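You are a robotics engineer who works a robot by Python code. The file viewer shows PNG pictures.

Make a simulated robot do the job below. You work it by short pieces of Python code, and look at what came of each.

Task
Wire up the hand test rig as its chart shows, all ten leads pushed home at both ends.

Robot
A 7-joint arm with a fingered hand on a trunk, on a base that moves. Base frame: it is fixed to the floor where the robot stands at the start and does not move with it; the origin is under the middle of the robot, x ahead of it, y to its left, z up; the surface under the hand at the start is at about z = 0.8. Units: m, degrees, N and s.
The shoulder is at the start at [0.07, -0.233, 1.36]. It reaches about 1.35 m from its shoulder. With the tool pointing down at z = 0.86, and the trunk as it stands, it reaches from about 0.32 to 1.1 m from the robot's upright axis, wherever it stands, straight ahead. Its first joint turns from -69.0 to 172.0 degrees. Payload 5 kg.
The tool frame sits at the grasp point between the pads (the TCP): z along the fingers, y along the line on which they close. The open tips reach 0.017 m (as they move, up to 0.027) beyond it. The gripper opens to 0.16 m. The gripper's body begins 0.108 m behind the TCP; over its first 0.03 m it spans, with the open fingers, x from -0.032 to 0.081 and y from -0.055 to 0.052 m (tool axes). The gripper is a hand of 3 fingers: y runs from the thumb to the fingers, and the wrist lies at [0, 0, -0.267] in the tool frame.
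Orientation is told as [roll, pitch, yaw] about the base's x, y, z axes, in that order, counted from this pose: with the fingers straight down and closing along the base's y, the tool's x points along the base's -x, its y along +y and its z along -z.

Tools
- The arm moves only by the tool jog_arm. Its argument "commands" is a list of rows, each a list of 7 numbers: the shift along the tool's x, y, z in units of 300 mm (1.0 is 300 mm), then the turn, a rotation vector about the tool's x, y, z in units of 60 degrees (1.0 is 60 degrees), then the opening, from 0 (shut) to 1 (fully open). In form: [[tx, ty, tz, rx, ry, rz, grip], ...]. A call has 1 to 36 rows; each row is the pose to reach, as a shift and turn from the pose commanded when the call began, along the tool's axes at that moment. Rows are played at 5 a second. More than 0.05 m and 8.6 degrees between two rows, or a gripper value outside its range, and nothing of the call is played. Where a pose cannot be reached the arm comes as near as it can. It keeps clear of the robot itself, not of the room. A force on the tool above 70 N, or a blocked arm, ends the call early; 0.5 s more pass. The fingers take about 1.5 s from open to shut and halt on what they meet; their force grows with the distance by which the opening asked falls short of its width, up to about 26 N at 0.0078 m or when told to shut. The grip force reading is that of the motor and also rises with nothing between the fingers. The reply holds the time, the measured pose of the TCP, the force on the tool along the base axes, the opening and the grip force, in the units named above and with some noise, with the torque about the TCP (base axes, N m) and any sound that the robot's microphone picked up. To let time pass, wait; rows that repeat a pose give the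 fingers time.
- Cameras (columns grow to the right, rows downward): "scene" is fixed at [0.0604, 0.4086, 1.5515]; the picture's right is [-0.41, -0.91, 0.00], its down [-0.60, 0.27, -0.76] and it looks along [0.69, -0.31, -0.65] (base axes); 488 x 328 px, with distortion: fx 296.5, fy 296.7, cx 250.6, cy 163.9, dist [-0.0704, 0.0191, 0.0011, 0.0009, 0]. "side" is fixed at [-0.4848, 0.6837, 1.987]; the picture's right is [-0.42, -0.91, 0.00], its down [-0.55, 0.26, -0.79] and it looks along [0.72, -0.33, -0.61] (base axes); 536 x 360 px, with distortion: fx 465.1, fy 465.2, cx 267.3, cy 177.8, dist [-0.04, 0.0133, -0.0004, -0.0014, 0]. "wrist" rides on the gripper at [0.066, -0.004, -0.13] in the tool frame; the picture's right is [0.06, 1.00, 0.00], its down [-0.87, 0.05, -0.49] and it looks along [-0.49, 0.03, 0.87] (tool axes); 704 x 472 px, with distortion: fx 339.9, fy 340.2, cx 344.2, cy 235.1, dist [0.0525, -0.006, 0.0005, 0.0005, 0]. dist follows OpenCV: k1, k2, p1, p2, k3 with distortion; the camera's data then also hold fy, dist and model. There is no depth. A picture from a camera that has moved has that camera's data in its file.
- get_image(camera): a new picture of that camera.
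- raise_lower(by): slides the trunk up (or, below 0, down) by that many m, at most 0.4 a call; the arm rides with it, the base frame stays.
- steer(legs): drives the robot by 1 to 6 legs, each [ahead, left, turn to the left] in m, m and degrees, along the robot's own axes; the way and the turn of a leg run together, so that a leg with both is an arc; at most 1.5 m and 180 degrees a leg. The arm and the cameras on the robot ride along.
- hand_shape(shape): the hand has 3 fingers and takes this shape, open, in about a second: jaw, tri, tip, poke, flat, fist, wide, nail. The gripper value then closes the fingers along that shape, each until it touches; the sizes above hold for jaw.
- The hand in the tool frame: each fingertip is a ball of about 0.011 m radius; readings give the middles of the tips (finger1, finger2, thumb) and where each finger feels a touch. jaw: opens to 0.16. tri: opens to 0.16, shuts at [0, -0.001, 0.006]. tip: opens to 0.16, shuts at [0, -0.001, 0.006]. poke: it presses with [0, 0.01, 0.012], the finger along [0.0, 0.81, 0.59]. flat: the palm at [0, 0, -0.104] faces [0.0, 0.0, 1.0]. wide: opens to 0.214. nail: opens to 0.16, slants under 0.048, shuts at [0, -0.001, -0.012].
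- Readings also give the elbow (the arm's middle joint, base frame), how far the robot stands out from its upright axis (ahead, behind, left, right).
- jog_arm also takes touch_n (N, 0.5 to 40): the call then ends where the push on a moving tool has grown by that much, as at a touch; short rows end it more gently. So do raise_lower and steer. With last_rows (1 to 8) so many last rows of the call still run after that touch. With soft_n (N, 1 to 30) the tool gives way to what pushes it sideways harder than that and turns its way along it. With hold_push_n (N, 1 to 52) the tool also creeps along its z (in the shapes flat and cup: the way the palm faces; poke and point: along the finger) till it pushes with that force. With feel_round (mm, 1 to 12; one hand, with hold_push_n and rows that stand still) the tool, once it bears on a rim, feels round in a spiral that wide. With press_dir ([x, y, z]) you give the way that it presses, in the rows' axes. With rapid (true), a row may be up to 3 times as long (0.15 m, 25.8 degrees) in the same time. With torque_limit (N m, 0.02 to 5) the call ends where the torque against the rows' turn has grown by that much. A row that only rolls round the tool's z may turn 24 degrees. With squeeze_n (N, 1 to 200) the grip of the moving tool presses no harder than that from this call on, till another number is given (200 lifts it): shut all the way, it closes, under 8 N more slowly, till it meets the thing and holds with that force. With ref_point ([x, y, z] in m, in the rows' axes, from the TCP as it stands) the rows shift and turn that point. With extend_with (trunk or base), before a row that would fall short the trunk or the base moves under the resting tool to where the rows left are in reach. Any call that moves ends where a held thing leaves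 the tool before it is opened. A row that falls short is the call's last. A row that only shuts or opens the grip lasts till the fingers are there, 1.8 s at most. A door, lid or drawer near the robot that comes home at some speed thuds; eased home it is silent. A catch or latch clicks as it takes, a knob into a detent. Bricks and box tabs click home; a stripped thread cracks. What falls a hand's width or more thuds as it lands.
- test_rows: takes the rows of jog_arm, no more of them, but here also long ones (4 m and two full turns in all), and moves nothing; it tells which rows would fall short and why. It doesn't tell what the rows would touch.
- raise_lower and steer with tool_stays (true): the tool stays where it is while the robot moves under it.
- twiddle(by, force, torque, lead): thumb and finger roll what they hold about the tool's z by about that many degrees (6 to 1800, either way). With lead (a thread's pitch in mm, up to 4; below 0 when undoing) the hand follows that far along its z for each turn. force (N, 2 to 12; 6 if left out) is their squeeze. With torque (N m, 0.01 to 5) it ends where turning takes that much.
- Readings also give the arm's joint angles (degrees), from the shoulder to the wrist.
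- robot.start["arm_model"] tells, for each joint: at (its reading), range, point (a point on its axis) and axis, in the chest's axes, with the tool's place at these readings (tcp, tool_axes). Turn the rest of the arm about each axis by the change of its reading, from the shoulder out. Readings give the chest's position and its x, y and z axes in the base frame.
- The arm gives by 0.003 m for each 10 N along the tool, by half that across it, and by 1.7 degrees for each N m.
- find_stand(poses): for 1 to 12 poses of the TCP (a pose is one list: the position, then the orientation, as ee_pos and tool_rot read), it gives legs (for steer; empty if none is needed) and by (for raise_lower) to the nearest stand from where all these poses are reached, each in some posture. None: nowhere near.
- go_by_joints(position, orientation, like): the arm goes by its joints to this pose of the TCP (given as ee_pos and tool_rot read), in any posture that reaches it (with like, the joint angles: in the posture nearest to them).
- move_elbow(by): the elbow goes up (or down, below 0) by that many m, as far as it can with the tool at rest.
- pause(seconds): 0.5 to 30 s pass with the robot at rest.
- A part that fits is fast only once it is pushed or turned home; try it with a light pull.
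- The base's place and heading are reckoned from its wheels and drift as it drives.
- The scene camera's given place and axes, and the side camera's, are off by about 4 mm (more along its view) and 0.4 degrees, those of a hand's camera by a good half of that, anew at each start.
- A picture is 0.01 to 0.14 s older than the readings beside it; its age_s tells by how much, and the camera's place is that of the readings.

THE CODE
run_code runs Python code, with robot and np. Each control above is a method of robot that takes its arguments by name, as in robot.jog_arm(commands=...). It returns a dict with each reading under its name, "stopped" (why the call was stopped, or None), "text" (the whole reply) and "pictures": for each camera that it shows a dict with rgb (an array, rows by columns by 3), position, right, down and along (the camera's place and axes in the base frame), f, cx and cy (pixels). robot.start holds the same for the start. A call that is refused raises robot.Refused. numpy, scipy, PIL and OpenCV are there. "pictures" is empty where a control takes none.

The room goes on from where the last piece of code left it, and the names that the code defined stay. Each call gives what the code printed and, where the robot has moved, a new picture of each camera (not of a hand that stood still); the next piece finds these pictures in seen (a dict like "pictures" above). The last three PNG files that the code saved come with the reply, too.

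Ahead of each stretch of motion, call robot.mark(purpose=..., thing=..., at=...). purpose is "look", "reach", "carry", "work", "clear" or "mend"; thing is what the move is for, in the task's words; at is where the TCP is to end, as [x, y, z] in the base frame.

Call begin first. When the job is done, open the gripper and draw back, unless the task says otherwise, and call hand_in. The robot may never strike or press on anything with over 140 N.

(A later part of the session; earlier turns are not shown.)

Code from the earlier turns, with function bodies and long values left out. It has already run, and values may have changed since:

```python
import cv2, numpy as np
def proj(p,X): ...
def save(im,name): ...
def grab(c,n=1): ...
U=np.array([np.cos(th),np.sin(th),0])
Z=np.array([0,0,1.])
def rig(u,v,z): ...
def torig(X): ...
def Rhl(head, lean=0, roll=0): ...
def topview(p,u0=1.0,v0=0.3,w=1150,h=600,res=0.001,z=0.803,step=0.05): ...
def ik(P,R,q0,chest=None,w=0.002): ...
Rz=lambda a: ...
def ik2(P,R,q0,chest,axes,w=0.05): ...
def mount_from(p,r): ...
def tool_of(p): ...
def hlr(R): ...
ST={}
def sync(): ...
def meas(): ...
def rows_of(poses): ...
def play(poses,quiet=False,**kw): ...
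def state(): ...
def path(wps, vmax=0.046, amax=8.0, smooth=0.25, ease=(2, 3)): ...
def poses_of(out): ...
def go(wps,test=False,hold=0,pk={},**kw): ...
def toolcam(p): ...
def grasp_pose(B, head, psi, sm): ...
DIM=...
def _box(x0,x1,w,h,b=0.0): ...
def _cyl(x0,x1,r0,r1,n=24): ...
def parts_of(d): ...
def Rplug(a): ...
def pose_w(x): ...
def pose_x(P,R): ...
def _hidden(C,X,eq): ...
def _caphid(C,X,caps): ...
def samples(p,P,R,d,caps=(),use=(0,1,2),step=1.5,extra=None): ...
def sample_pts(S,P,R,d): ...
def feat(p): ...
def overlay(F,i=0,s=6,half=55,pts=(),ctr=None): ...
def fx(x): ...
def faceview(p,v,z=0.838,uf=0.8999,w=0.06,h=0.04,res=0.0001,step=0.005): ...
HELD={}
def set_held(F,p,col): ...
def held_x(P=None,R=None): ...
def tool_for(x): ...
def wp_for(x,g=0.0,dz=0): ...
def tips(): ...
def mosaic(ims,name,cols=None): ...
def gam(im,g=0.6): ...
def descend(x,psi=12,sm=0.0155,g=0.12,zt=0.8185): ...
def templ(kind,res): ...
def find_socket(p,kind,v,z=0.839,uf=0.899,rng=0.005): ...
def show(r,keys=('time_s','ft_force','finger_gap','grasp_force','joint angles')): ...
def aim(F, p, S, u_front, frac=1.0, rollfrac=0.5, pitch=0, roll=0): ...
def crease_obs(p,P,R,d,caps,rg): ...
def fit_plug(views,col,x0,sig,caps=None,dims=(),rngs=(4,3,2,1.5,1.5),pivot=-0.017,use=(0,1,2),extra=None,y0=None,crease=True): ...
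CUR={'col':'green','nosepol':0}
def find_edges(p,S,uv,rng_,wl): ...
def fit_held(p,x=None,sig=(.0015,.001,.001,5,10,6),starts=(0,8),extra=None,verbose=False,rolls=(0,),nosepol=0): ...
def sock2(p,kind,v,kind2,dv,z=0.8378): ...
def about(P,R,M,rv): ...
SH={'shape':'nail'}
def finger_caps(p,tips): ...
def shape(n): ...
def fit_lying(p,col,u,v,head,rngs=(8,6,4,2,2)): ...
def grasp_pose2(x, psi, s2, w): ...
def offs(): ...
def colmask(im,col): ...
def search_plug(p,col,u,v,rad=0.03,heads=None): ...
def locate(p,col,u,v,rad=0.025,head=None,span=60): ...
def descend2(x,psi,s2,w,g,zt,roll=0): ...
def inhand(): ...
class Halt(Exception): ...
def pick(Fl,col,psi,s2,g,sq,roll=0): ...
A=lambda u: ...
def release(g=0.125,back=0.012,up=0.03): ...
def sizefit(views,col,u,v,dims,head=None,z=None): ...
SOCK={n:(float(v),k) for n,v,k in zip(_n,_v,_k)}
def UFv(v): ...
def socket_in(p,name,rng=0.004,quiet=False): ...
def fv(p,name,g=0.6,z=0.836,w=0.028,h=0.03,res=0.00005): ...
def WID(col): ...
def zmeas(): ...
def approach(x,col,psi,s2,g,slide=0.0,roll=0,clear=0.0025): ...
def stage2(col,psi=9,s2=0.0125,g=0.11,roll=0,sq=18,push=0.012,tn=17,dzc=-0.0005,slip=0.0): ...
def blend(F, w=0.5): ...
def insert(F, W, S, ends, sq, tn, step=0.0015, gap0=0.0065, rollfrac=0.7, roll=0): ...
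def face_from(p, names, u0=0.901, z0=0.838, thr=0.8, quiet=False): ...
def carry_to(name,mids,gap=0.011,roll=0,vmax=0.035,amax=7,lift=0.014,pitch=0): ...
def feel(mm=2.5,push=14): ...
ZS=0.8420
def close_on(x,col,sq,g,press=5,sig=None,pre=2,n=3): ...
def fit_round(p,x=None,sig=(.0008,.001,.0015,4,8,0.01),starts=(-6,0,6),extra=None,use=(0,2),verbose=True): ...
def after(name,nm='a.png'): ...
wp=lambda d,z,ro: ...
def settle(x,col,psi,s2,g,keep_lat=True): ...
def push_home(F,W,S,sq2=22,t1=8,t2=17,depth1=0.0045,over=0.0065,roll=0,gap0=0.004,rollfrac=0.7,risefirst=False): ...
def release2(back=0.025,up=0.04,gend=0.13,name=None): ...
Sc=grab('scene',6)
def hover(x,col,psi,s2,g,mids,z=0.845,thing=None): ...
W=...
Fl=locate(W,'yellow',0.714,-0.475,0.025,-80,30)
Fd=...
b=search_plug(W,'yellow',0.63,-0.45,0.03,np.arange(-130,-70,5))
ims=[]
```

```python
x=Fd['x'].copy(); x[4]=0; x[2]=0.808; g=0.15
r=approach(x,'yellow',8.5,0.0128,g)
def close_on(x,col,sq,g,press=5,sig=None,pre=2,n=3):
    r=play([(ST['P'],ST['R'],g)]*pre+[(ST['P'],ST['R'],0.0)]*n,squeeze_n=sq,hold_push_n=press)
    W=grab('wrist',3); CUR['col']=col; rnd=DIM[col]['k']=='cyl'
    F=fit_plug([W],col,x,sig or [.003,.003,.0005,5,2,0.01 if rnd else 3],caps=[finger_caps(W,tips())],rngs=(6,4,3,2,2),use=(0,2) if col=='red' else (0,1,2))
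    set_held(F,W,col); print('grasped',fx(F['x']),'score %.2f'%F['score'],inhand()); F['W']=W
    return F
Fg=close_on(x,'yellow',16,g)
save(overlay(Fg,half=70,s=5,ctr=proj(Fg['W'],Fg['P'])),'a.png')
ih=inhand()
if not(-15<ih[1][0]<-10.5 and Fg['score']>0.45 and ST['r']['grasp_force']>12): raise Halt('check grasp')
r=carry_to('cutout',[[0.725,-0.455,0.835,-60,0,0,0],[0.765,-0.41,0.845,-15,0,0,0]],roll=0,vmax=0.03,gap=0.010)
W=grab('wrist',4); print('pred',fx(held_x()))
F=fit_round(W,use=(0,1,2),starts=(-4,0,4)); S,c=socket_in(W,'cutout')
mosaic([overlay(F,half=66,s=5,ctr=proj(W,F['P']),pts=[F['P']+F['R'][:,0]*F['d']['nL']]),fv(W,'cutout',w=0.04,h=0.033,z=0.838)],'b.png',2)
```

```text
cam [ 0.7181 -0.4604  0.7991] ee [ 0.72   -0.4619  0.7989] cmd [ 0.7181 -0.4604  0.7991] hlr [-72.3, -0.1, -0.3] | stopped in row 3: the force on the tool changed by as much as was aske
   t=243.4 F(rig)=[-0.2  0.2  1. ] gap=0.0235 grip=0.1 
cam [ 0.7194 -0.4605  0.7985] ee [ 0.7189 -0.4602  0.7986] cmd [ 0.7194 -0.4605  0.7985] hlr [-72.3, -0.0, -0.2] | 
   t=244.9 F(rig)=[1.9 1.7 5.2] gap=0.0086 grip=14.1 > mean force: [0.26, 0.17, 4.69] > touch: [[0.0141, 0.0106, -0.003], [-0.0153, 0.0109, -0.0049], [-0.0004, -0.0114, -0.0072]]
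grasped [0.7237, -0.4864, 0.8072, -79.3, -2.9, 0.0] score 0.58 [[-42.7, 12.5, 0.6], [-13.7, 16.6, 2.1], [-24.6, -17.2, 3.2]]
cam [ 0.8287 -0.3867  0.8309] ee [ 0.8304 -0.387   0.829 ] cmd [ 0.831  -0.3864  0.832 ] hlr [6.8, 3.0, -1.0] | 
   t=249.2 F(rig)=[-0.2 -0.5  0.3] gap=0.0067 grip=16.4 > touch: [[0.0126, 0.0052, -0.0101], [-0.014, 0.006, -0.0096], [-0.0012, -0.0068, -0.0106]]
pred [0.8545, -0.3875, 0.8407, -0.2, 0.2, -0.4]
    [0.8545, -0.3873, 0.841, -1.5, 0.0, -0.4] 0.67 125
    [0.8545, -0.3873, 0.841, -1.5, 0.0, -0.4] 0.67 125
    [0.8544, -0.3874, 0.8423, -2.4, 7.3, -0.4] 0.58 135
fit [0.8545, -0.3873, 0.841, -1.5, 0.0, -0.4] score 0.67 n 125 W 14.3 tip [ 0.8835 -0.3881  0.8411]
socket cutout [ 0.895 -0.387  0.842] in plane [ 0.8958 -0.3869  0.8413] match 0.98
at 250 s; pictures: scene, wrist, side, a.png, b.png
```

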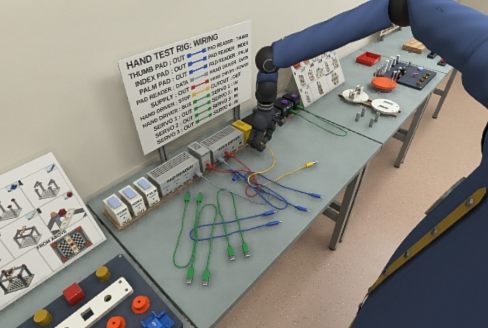

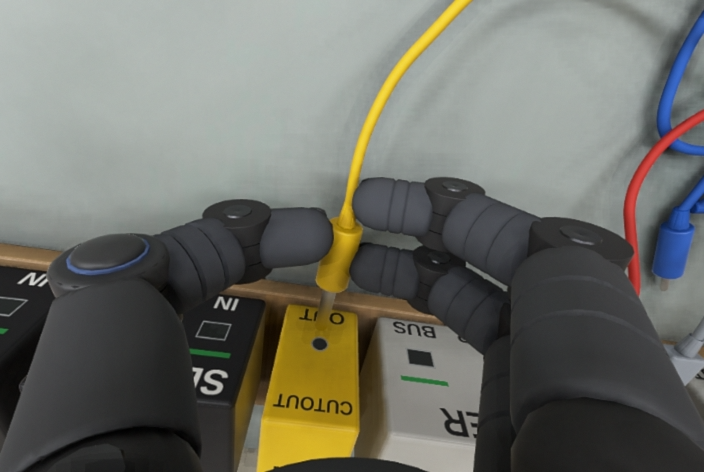

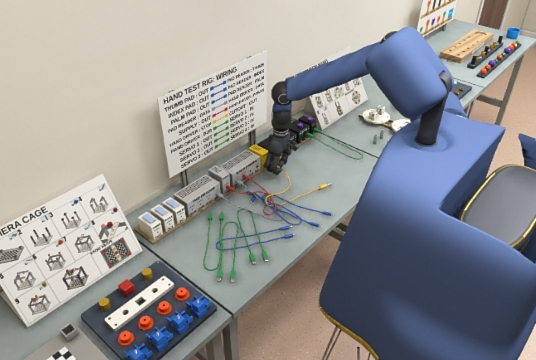

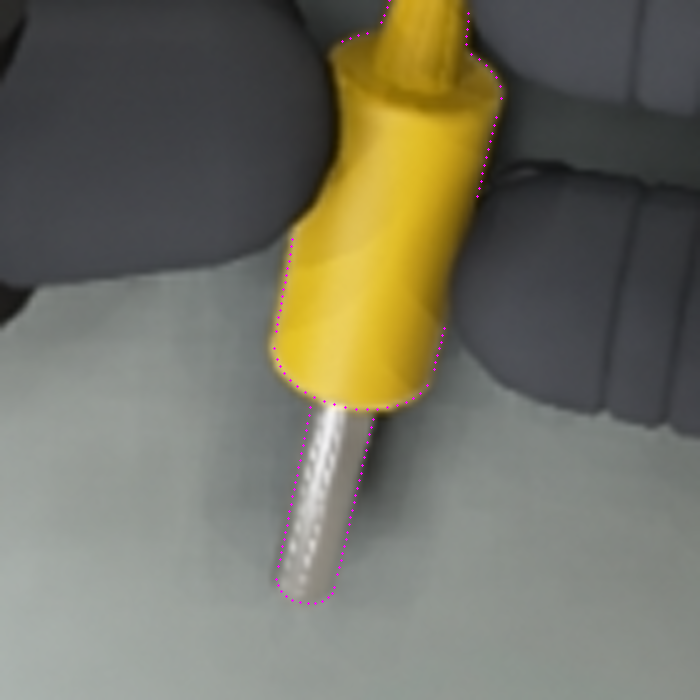

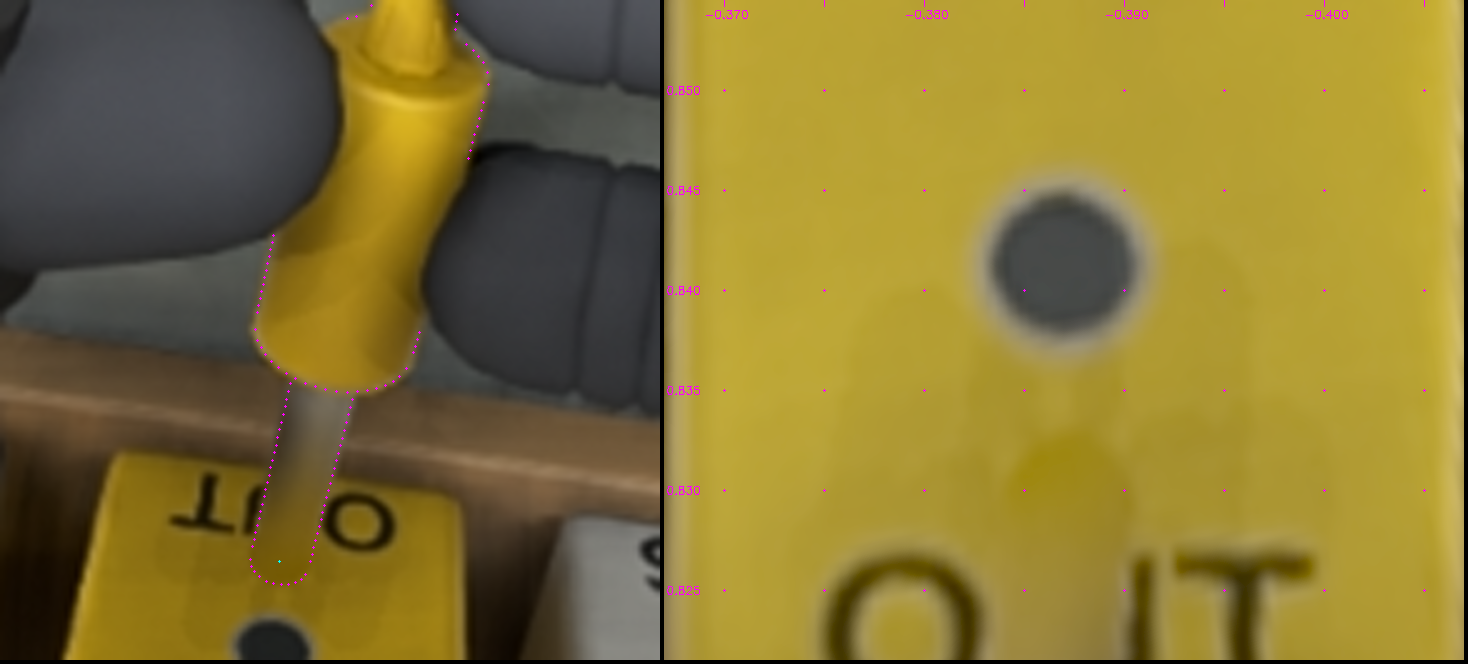

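```python
def tweak(F,dz=0,dp=0):
    G=dict(F); x=F['x'].copy(); x[2]+=dz; x[4]+=dp; G['x']=x; G['P'],G['R']=pose_w(x); return G
S=np.array([0.8955,-0.3869,0.8417])
r=push_home(tweak(F,0.0003,1.0),W,S,roll=0,t1=7,depth1=0.006)
W2=after('cutout')
```

```text
cam [ 0.8456 -0.3871  0.8306] ee [ 0.8468 -0.3869  0.8291] cmd [ 0.8478 -0.3866  0.8329] hlr [8.5, 1.9, -0.6] | 
   t=252.3 F(rig)=[-0.3  0.6 -0.1] gap=0.0065 grip=15.7 > touch: [[0.0133, 0.005, -0.0097], [-0.0137, 0.0066, -0.0092], [-0.0014, -0.0067, -0.011]]
left to go 23.5 mm
cam [ 0.8742 -0.3878  0.8307] ee [ 0.8734 -0.3874  0.8307] cmd [ 0.8778 -0.3866  0.8329] hlr [8.4, 1.9, -0.7] | 
   t=255.6 F(rig)=[-12.8   0.4   4. ] gap=0.0048 grip=22.4 > touch: [[0.0131, 0.0046, -0.0097], [-0.0142, 0.0061, -0.0083], [-0.0008, -0.0071, -0.0103]] > heard: snap
left to go -4.0 mm
at 256 s; pictures: scene, wrist, side, a.png
```

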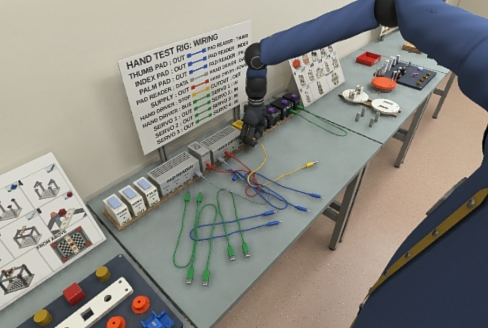

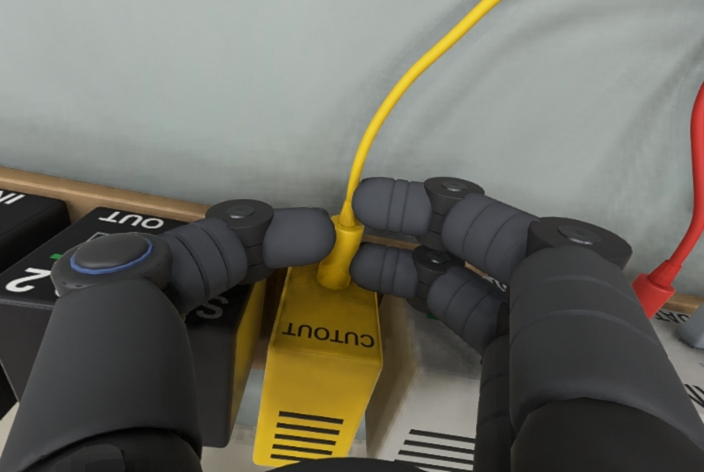

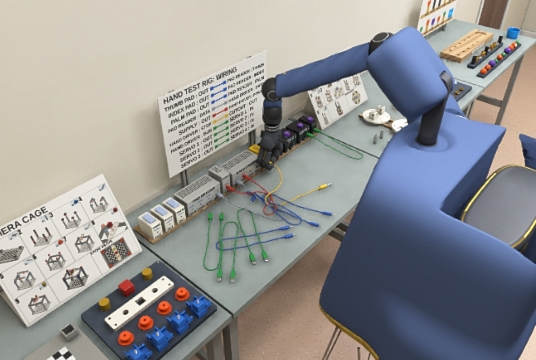

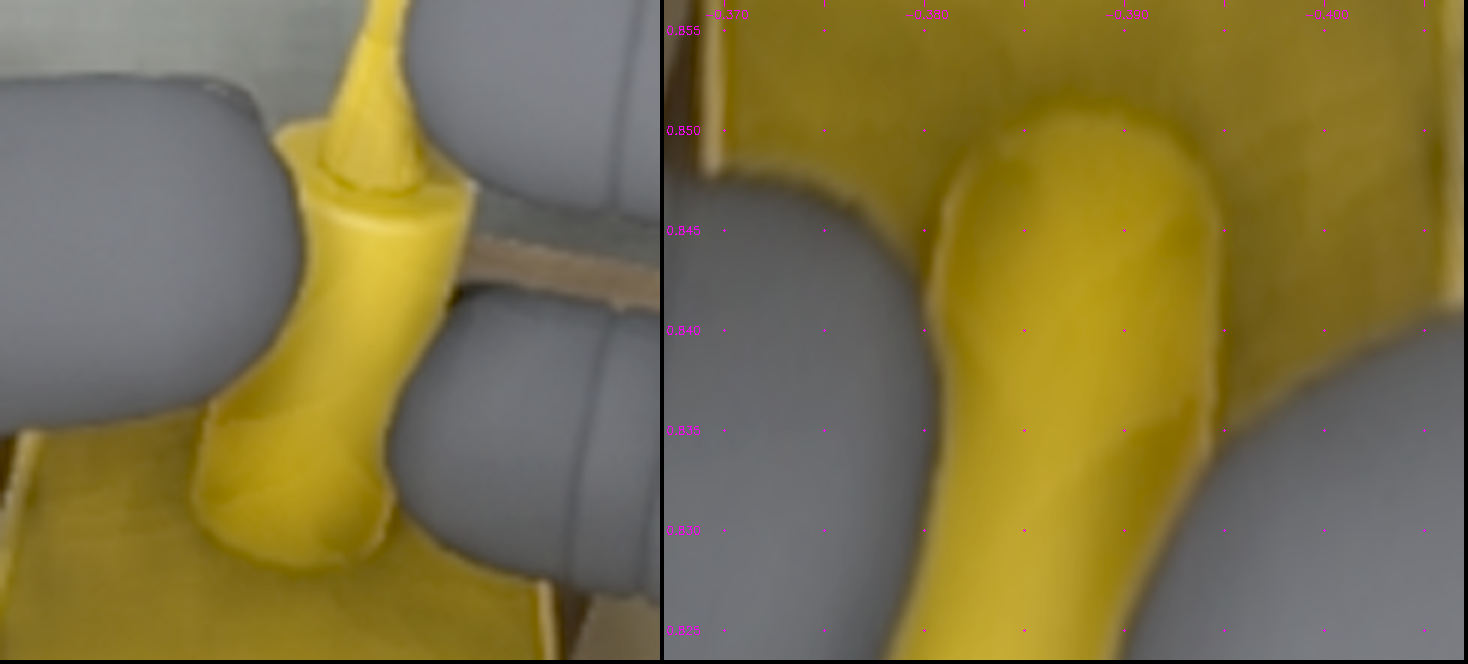

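```python
r=release2(name='yellow lead plug in CUTOUT',gend=0.15,back=0.02,up=0.03)
W6=grab('wrist',2); save(W6['rgb'],'b.png'); Sc=grab('scene',4)
b=search_plug(Sc,'yellow',0.63,-0.45,0.04); print(b)
W=hover([b[1]+0.007,b[2]-0.004,0,b[3]-5],'yellow',8,0.0125,0.15,[[0.79,-0.40,0.885,-15,0,0,0.15],[0.67,-0.43,0.875,-80,0,0,0.15]],thing='second plug of the yellow lead')
Fl=locate(W,'yellow',b[1]+0.01,b[2]+0.01,0.025,b[3],30)
save(overlay(Fl,half=70,s=5,ctr=proj(W,Fl['P'])),'a.png')
```

```text
cam [ 0.8514 -0.3872  0.8611] ee [ 0.8536 -0.3869  0.8598] cmd [ 0.8539 -0.3866  0.8629] hlr [8.5, 1.8, -0.6] | 
   t=257.5 F(rig)=[-0.1 -0.3  0.7] gap=0.0233 grip=0.0 
(1.0946314334869385, np.float64(0.6234956760676834), np.float64(-0.4522342328306035), np.int64(-102))
cam [ 0.6346 -0.4312  0.8449] ee [ 0.636  -0.4322  0.844 ] cmd [ 0.637  -0.4319  0.8467] hlr [-99.3, 0.2, 0.2] | 
   t=261.1 F(rig)=[-0.3  0.3 -1. ] gap=0.0233 grip=0.1 
search [   1.283    0.629   -0.457 -107.   ]
lying [0.6291, -0.4559, 0.8076, -108.6, -1.4, 0.0] score 0.67 n 165
at 261 s; pictures: scene, wrist, side, b.png, a.png
```

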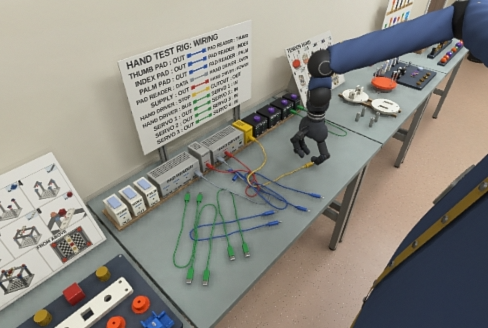

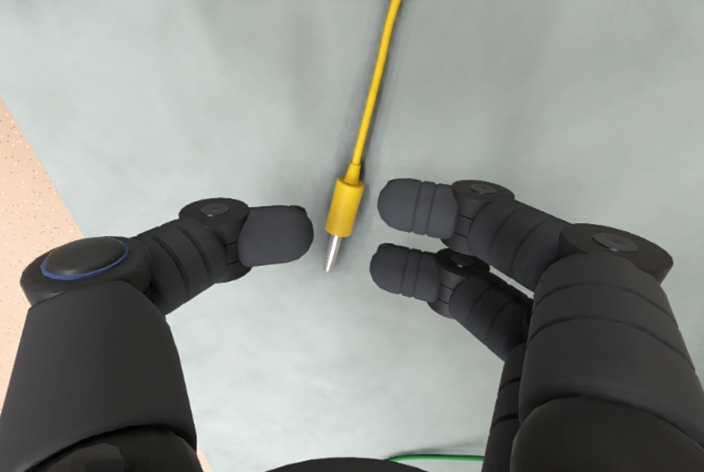

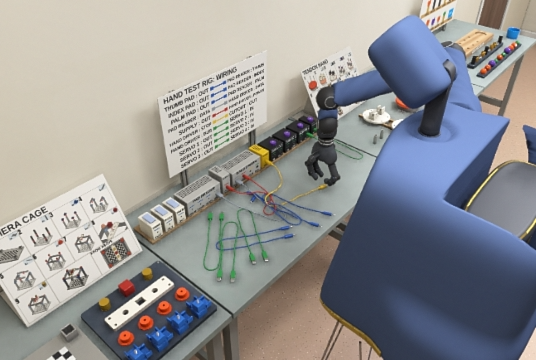

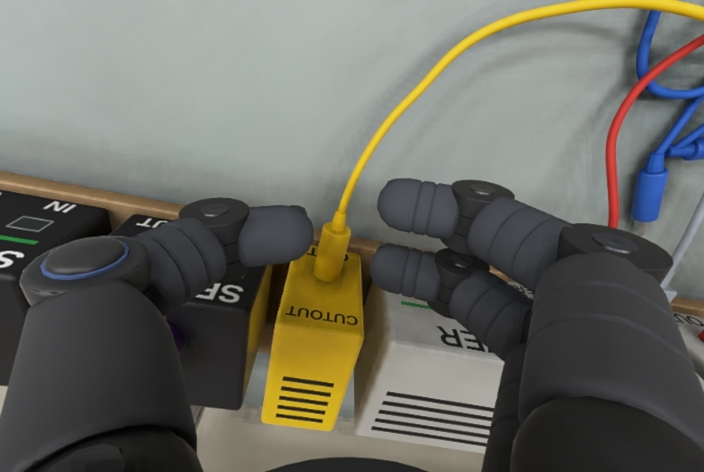

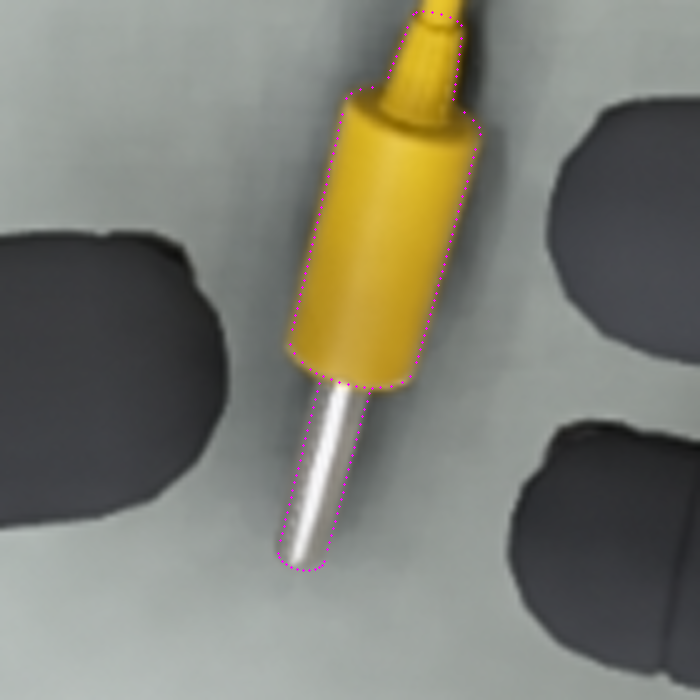

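```python
def carry_to(name,mids,gap=0.011,roll=0,vmax=0.035,amax=7,lift=0.014,pitch=0,dz=0.0025,back=0.03,high=0.006):
    col=HELD['col']; v=SOCK[name][0]; s=state()
    w=wp_for([UFv(v)-DIM[col]['nL']-gap,v,ZS+dz,0,pitch,roll])
    w0=list(w); w0[0]-=back; w0[2]+=high
    robot.mark(purpose='carry',thing='%s lead plug to its socket (%s)'%(col,name),at=[float(a) for a in rig(*w[:3])])
    up=list(s); up[2]+=lift; up[6]=0
    go([up],pk=dict(vmax=0.008,ease=(0,0)),quiet=True)
    return go(list(mids)+[w0,w],pk=dict(vmax=vmax,amax=amax,ease=(1,3)))
x=Fl['x'].copy(); x[4]=0; x[2]=0.808; g=0.15
r=approach(x,'yellow',8.5,0.0128,g)
Fg=close_on(x,'yellow',16,g)
save(overlay(Fg,half=70,s=5,ctr=proj(Fg['W'],Fg['P'])),'a.png')
ih=inhand()
if not(-15<ih[1][0]<-10.5 and Fg['score']>0.45 and ST['r']['grasp_force']>12): raise Halt('check grasp')
r=carry_to('stop',[[0.655,-0.425,0.845,-85,0,0,0],[0.73,-0.365,0.885,-35,0,6,0],[0.785,-0.305,0.872,0,2,14,0]],roll=16,vmax=0.03,gap=0.010,back=0.012,high=0.01,pitch=-1)
W=grab('wrist',4); print('pred',fx(held_x()))
F=fit_round(W,use=(0,1,2),starts=(-4,0,4)); S,c=socket_in(W,'stop')
mosaic([overlay(F,half=66,s=5,ctr=proj(W,F['P']),pts=[F['P']+F['R'][:,0]*F['d']['nL']]),fv(W,'stop',w=0.04,h=0.033,z=0.838)],'b.png',2)
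```

```text
cam [ 0.6382 -0.4322  0.7992] ee [ 0.6379 -0.4326  0.7985] cmd [ 0.6382 -0.4322  0.7992] hlr [-100.3, 0.2, -0.1] | stopped in row 3: the force on the tool changed by as much as was aske
   t=263.4 F(rig)=[ 0.1 -0.2 -0.1] gap=0.0238 grip=0.0 > touch: [-, -, [0.0, -0.0247, -0.0002]]
cam [ 0.6393 -0.4314  0.7986] ee [ 0.6398 -0.4307  0.7991] cmd [ 0.6393 -0.4314  0.7986] hlr [-100.2, 0.1, 0.1] | 
   t=264.9 F(rig)=[-0.1 -0.1  4.6] gap=0.0094 grip=16.2 > mean force: [0.13, 0.02, 4.8] > touch: [[0.0146, 0.0086, -0.0034], [-0.0149, 0.0101, -0.006], [-0.0013, -0.0131, -0.0062]]
grasped [0.6315, -0.4554, 0.8075, -105.7, -2.1, 0.0] score 0.67 [[-41.6, 12.2, 1.3], [-11.6, 16.3, 3.2], [-23.8, -17.1, 3.3]]
cam [ 0.8293 -0.2876  0.8335] ee [ 0.8318 -0.2872  0.8335] cmd [ 0.8316 -0.2874  0.8358] hlr [4.8, 2.8, 15.9] | 
   t=270.1 F(rig)=[-0.5 -0.8 -0.5] gap=0.0066 grip=15.8 > touch: [[0.0142, 0.0052, -0.0107], [-0.0137, 0.0063, -0.011], [-0.001, -0.0067, -0.0106]]
pred [0.8543, -0.2912, 0.8423, 0.2, -0.8, 16.0]
    [0.8539, -0.2907, 0.8424, -0.4, -2.1, 16.0] 0.69 116
    [0.8539, -0.2907, 0.8424, -0.4, -2.1, 16.0] 0.69 116
    [0.8536, -0.2912, 0.8439, -3.4, 5.0, 16.0] 0.62 131
fit [0.8539, -0.2907, 0.8424, -0.4, -2.1, 16.0] score 0.69 n 116 W 14.3 tip [ 0.8829 -0.2909  0.8413]
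socket stop [ 0.8945 -0.2916  0.8412] in plane [ 0.8957 -0.2912  0.8402] match 0.98
at 270 s; pictures: scene, wrist, side, a.png, b.png
```

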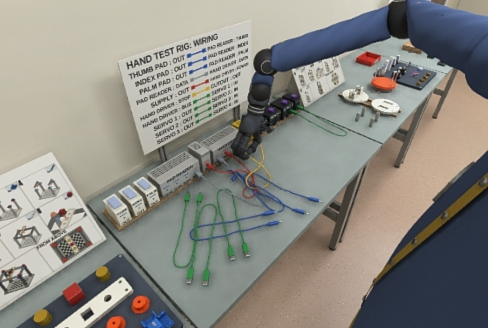

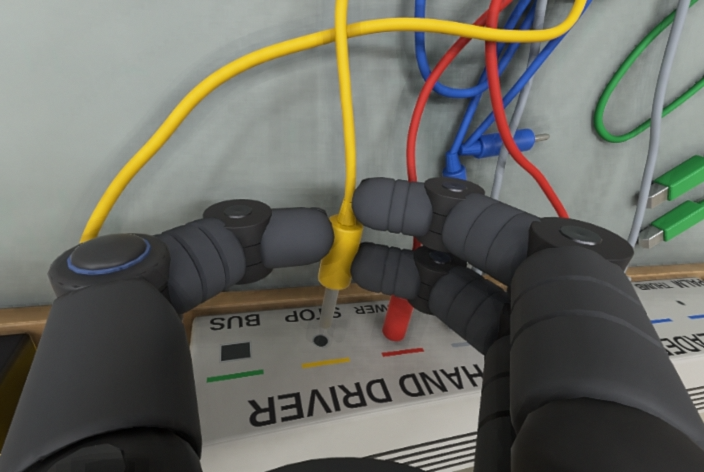

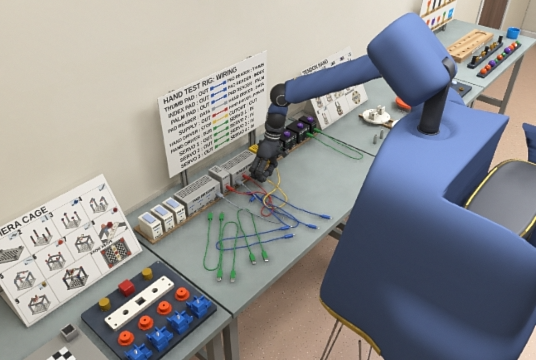

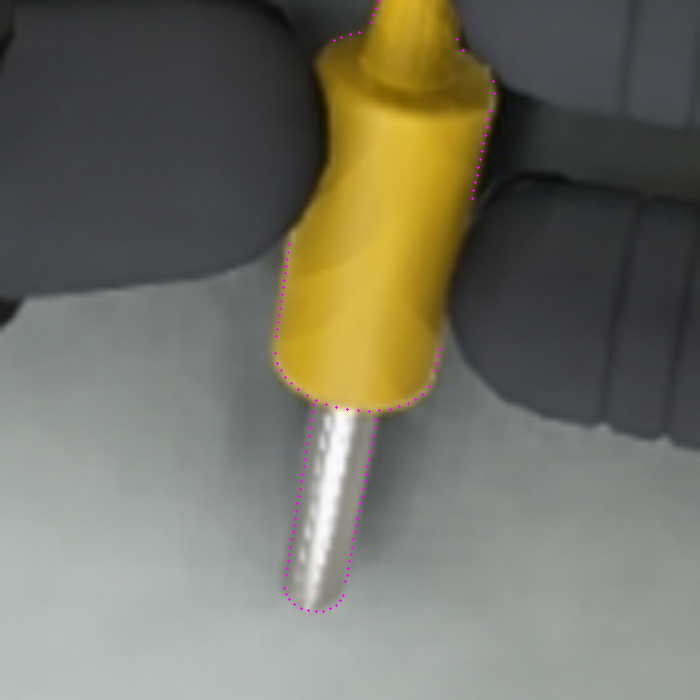

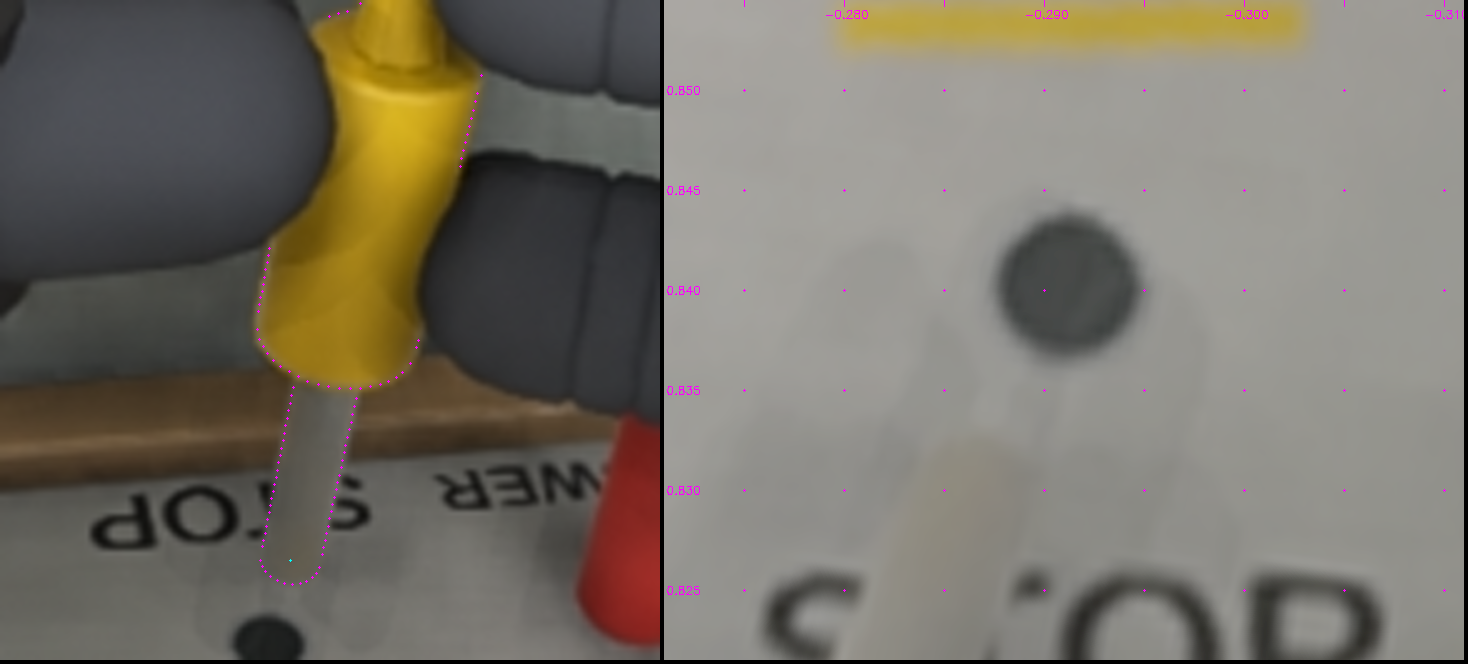

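```python
S=np.array([0.8950,-0.2914,0.8409])
r=push_home(tweak(F,0.0003,1.0),W,S,roll=16,t1=7,depth1=0.006)
W2=after('stop')
```

```text
cam [ 0.8468 -0.2886  0.8319] ee [ 0.848  -0.2865  0.83  ] cmd [ 0.8489 -0.2883  0.8335] hlr [5.2, 3.8, 15.4] | 
   t=272.1 F(rig)=[ 0.7 -0.1  0.1] gap=0.0066 grip=15.6 > touch: [[0.0154, 0.0048, -0.0106], [-0.0144, 0.0059, -0.0094], [-0.0005, -0.0071, -0.0111]]
left to go 23.0 mm
cam [ 0.8736 -0.289   0.8316] ee [ 0.8743 -0.2886  0.8316] cmd [ 0.8789 -0.2883  0.8335] hlr [5.3, 3.7, 15.4] | 
   t=275.7 F(rig)=[-10.5  -0.6   2.5] gap=0.0053 grip=22.2 > touch: [[0.0145, 0.0051, -0.0101], [-0.0131, 0.006, -0.0089], [-0.0011, -0.0064, -0.0109]] > heard: snap
left to go -3.6 mm
at 276 s; pictures: scene, wrist, side, a.png
```

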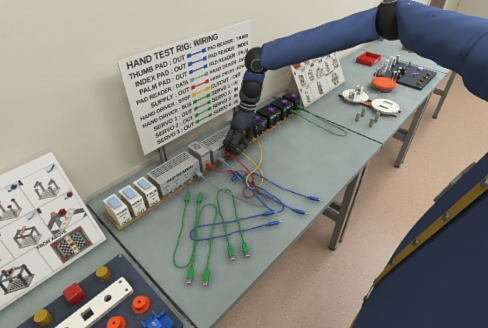

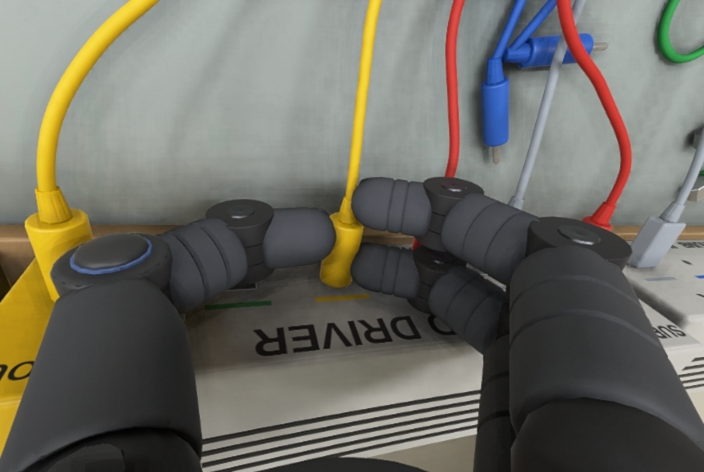

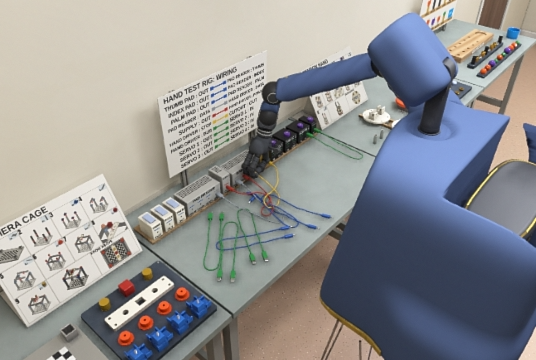

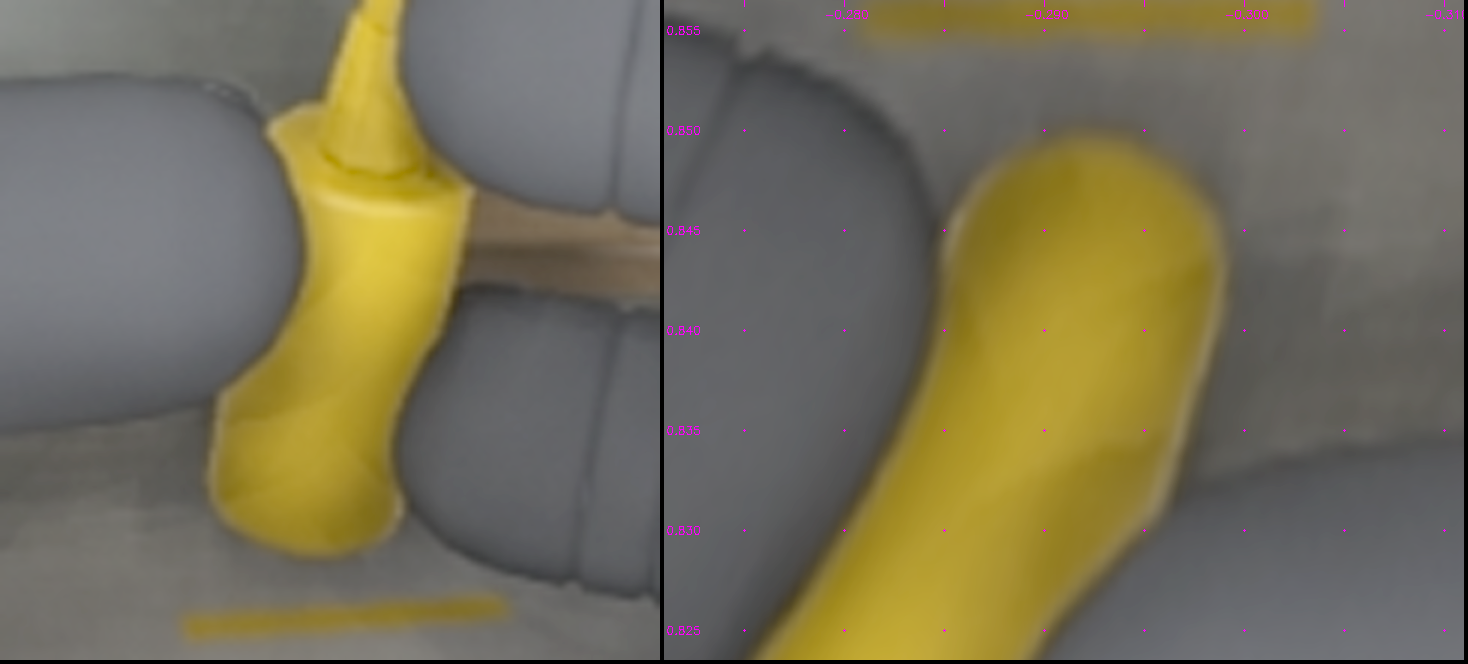

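```python
r=release2(name='yellow lead plug in HAND DRIVER STOP',gend=0.15,back=0.022,up=0.04)
W6=grab('wrist',2); save(W6['rgb'],'b.png'); Sc=grab('scene',6)
save(topview(Sc,0.93,0.25,1400,920,0.0005,z=0.806),'a.png')
for u,v,h in((0.555,-0.003,149),(0.58,0.032,149),(0.58,0.13,133),(0.615,0.155,133)): print(np.round(search_plug(Sc,'green',u,v,0.015,np.arange(h-25,h+25,3)),4))
```

```text
cam [ 0.8508 -0.2888  0.8725] ee [ 0.8526 -0.2873  0.8715] cmd [ 0.8537 -0.2883  0.8735] hlr [5.2, 3.9, 15.5] | 
   t=277.7 F(rig)=[-0.  -0.1  0. ] gap=0.0233 grip=0.1 
[1.2152e+00 5.4610e-01 6.6000e-03 1.4500e+02]
[1.2298e+00 5.7040e-01 4.3000e-02 1.4500e+02]
[  1.2447   0.569    0.142  132.    ]
[  1.1749   0.6039   0.1689 129.    ]
at 278 s; pictures: scene, wrist, side, b.png, a.png
```

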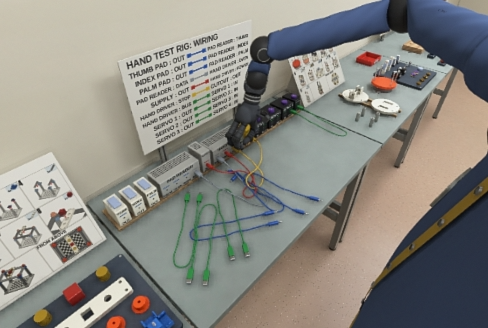

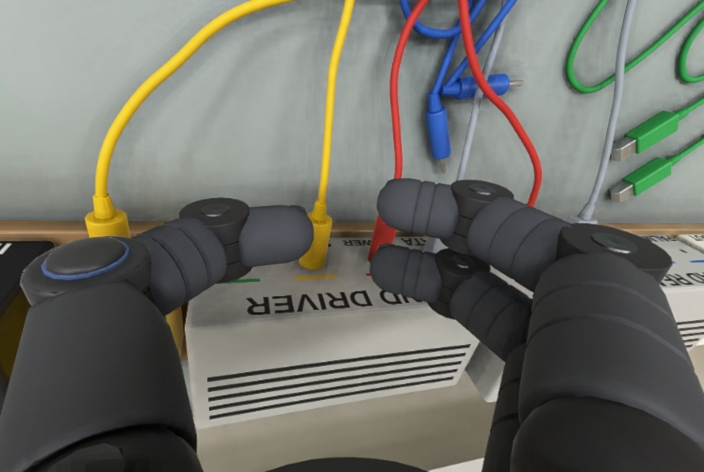

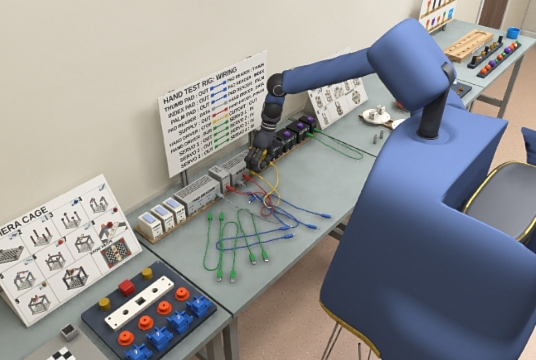

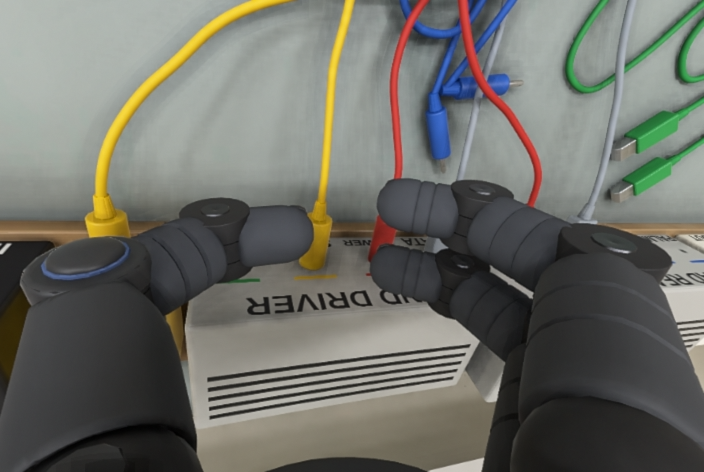

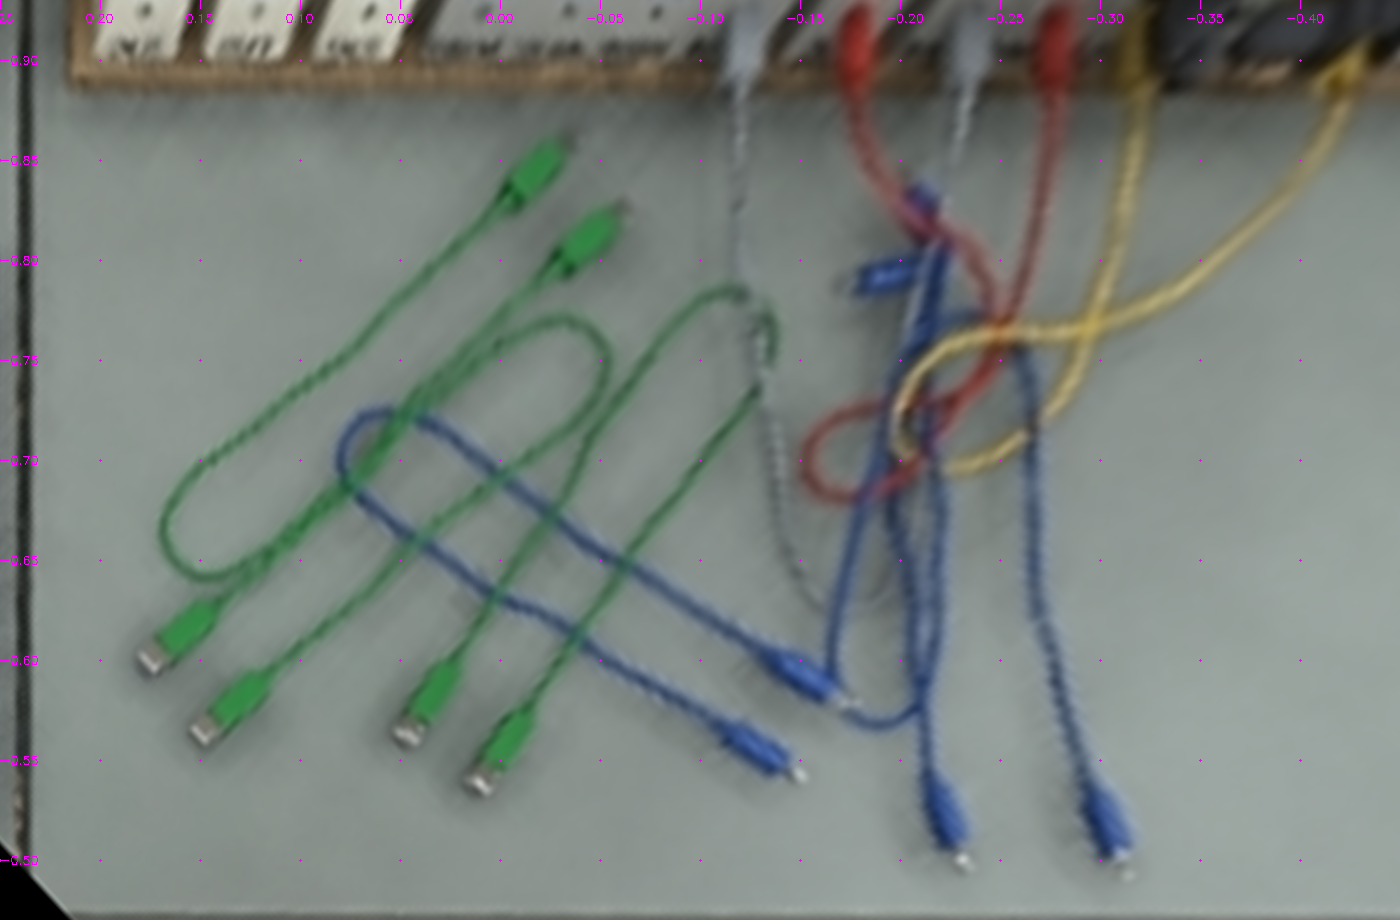

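```python
x0=[0.549,0.008,0,147]
G,h=grasp_pose2(x0,4,0.0055,0.014)
robot.mark(purpose='reach',thing='first plug of a green lead',at=[float(a) for a in rig(G[0],G[1],0.819)])
wps=[[0.80,-0.25,0.90,25,0,8,0.2],[0.66,-0.10,0.90,100,0,0,0.6],[G[0],G[1],0.872,h,0,0,1.0]]
go(wps,test=True)
r=go(wps)
shape('tip')
W=grab('wrist',4)
Fl=locate(W,'green',0.56,0.0,0.015,147,25)
save(overlay(Fl),'a.png')
```

```text
21 rows: every row is in reach
fingertips at the last pose, as now bent (base frame): [[0.531, 0.201, 0.881], [0.501, 0.202, 0.881], [0.52, 0.248, 0.882]]
cam [ 0.5637 -0.0012  0.8697] ee [ 0.5641 -0.0025  0.8687] cmd [ 0.5655 -0.0022  0.872 ] hlr [151.0, -0.2, 0.1] | 
   t=282.3 F(rig)=[0.3 0.7 0.1] gap=0.159 grip=0.1 
search [1.329e+00 5.480e-01 7.000e-03 1.470e+02]
lying [0.5482, 0.0074, 0.8062, 146.6, -2.0, -1.2] score 0.75 n 135
at 283 s; pictures: scene, wrist, side, a.png
```

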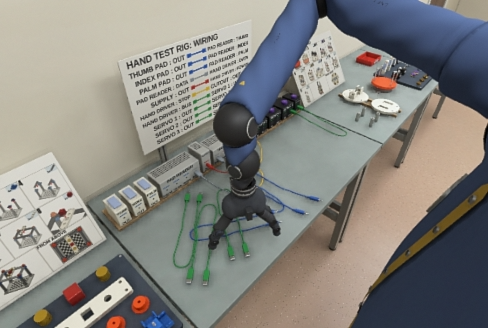

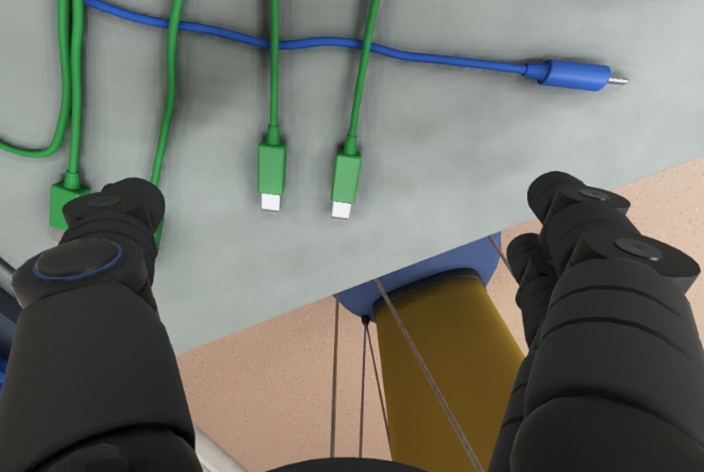

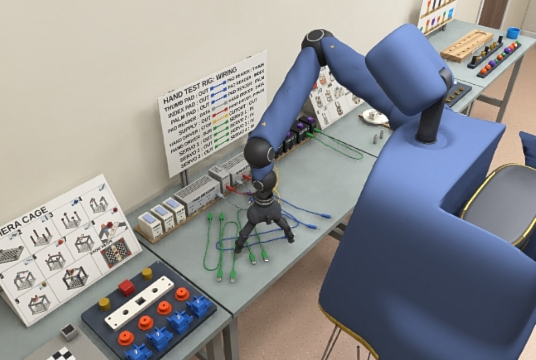

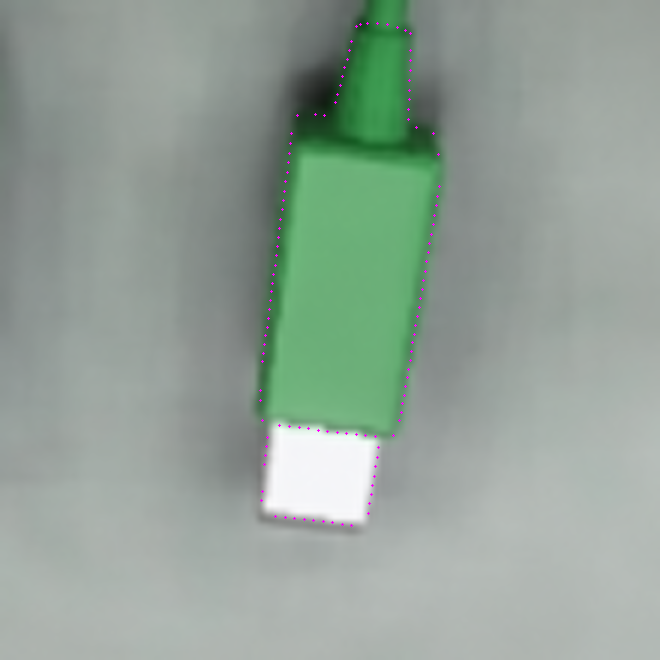

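```python
x=Fl['x'].copy(); x[4]=0; x[5]=0; x[2]=0.8066; g=0.135
G,h=grasp_pose2(x,4,0.0055,0.014); o=offs()
r=go([[G[0]+o[0],G[1]+o[1],0.852,h,0,0,g]],pk=dict(ease=(0,0)),quiet=True)
r=approach(x,'green',4,0.0055,g)
Fg=close_on(x,'green',6,g,press=4,pre=1,n=3)
print(tips())
save(overlay(Fg),'a.png')
```

```text
cam [ 0.5656 -0.0036  0.819 ] ee [ 0.566  -0.0015  0.8183] cmd [ 0.5656 -0.0036  0.819 ] hlr [150.6, -0.2, -0.1] | stopped in row 3: the force on the tool changed by as much as was aske
   t=287.5 F(rig)=[-0.3  0.5  1.4] gap=0.022 grip=0.1 > touch: [-, -, [-0.0002, -0.0255, 0.0198]]
cam [ 0.566  -0.0039  0.8186] ee [ 0.5664 -0.0019  0.8178] cmd [ 0.566  -0.0039  0.8186] hlr [150.5, -0.2, -0.0] | 
   t=288.9 F(rig)=[-0.5 -0.1  1.7] gap=0.0139 grip=5.6 > mean force: [-0.11, 0.5, 2.96] > touch: [[0.0111, 0.0094, 0.0095], [-0.015, 0.0071, 0.0059], [-0.0017, -0.0103, 0.008]]
grasped [0.5495, 0.0067, 0.8058, 147.0, -3.5, -2.8] score 0.69 [[-36.4, 15.2, 4.8], [-5.9, 17.1, 7.5], [-19.7, -17.7, 7.1]]
[[0.0155, 0.0165, 0.0066], [-0.0152, 0.0166, 0.0058], [0.0006, -0.0172, 0.0037]]
at 289 s; pictures: scene, wrist, side, a.png
```

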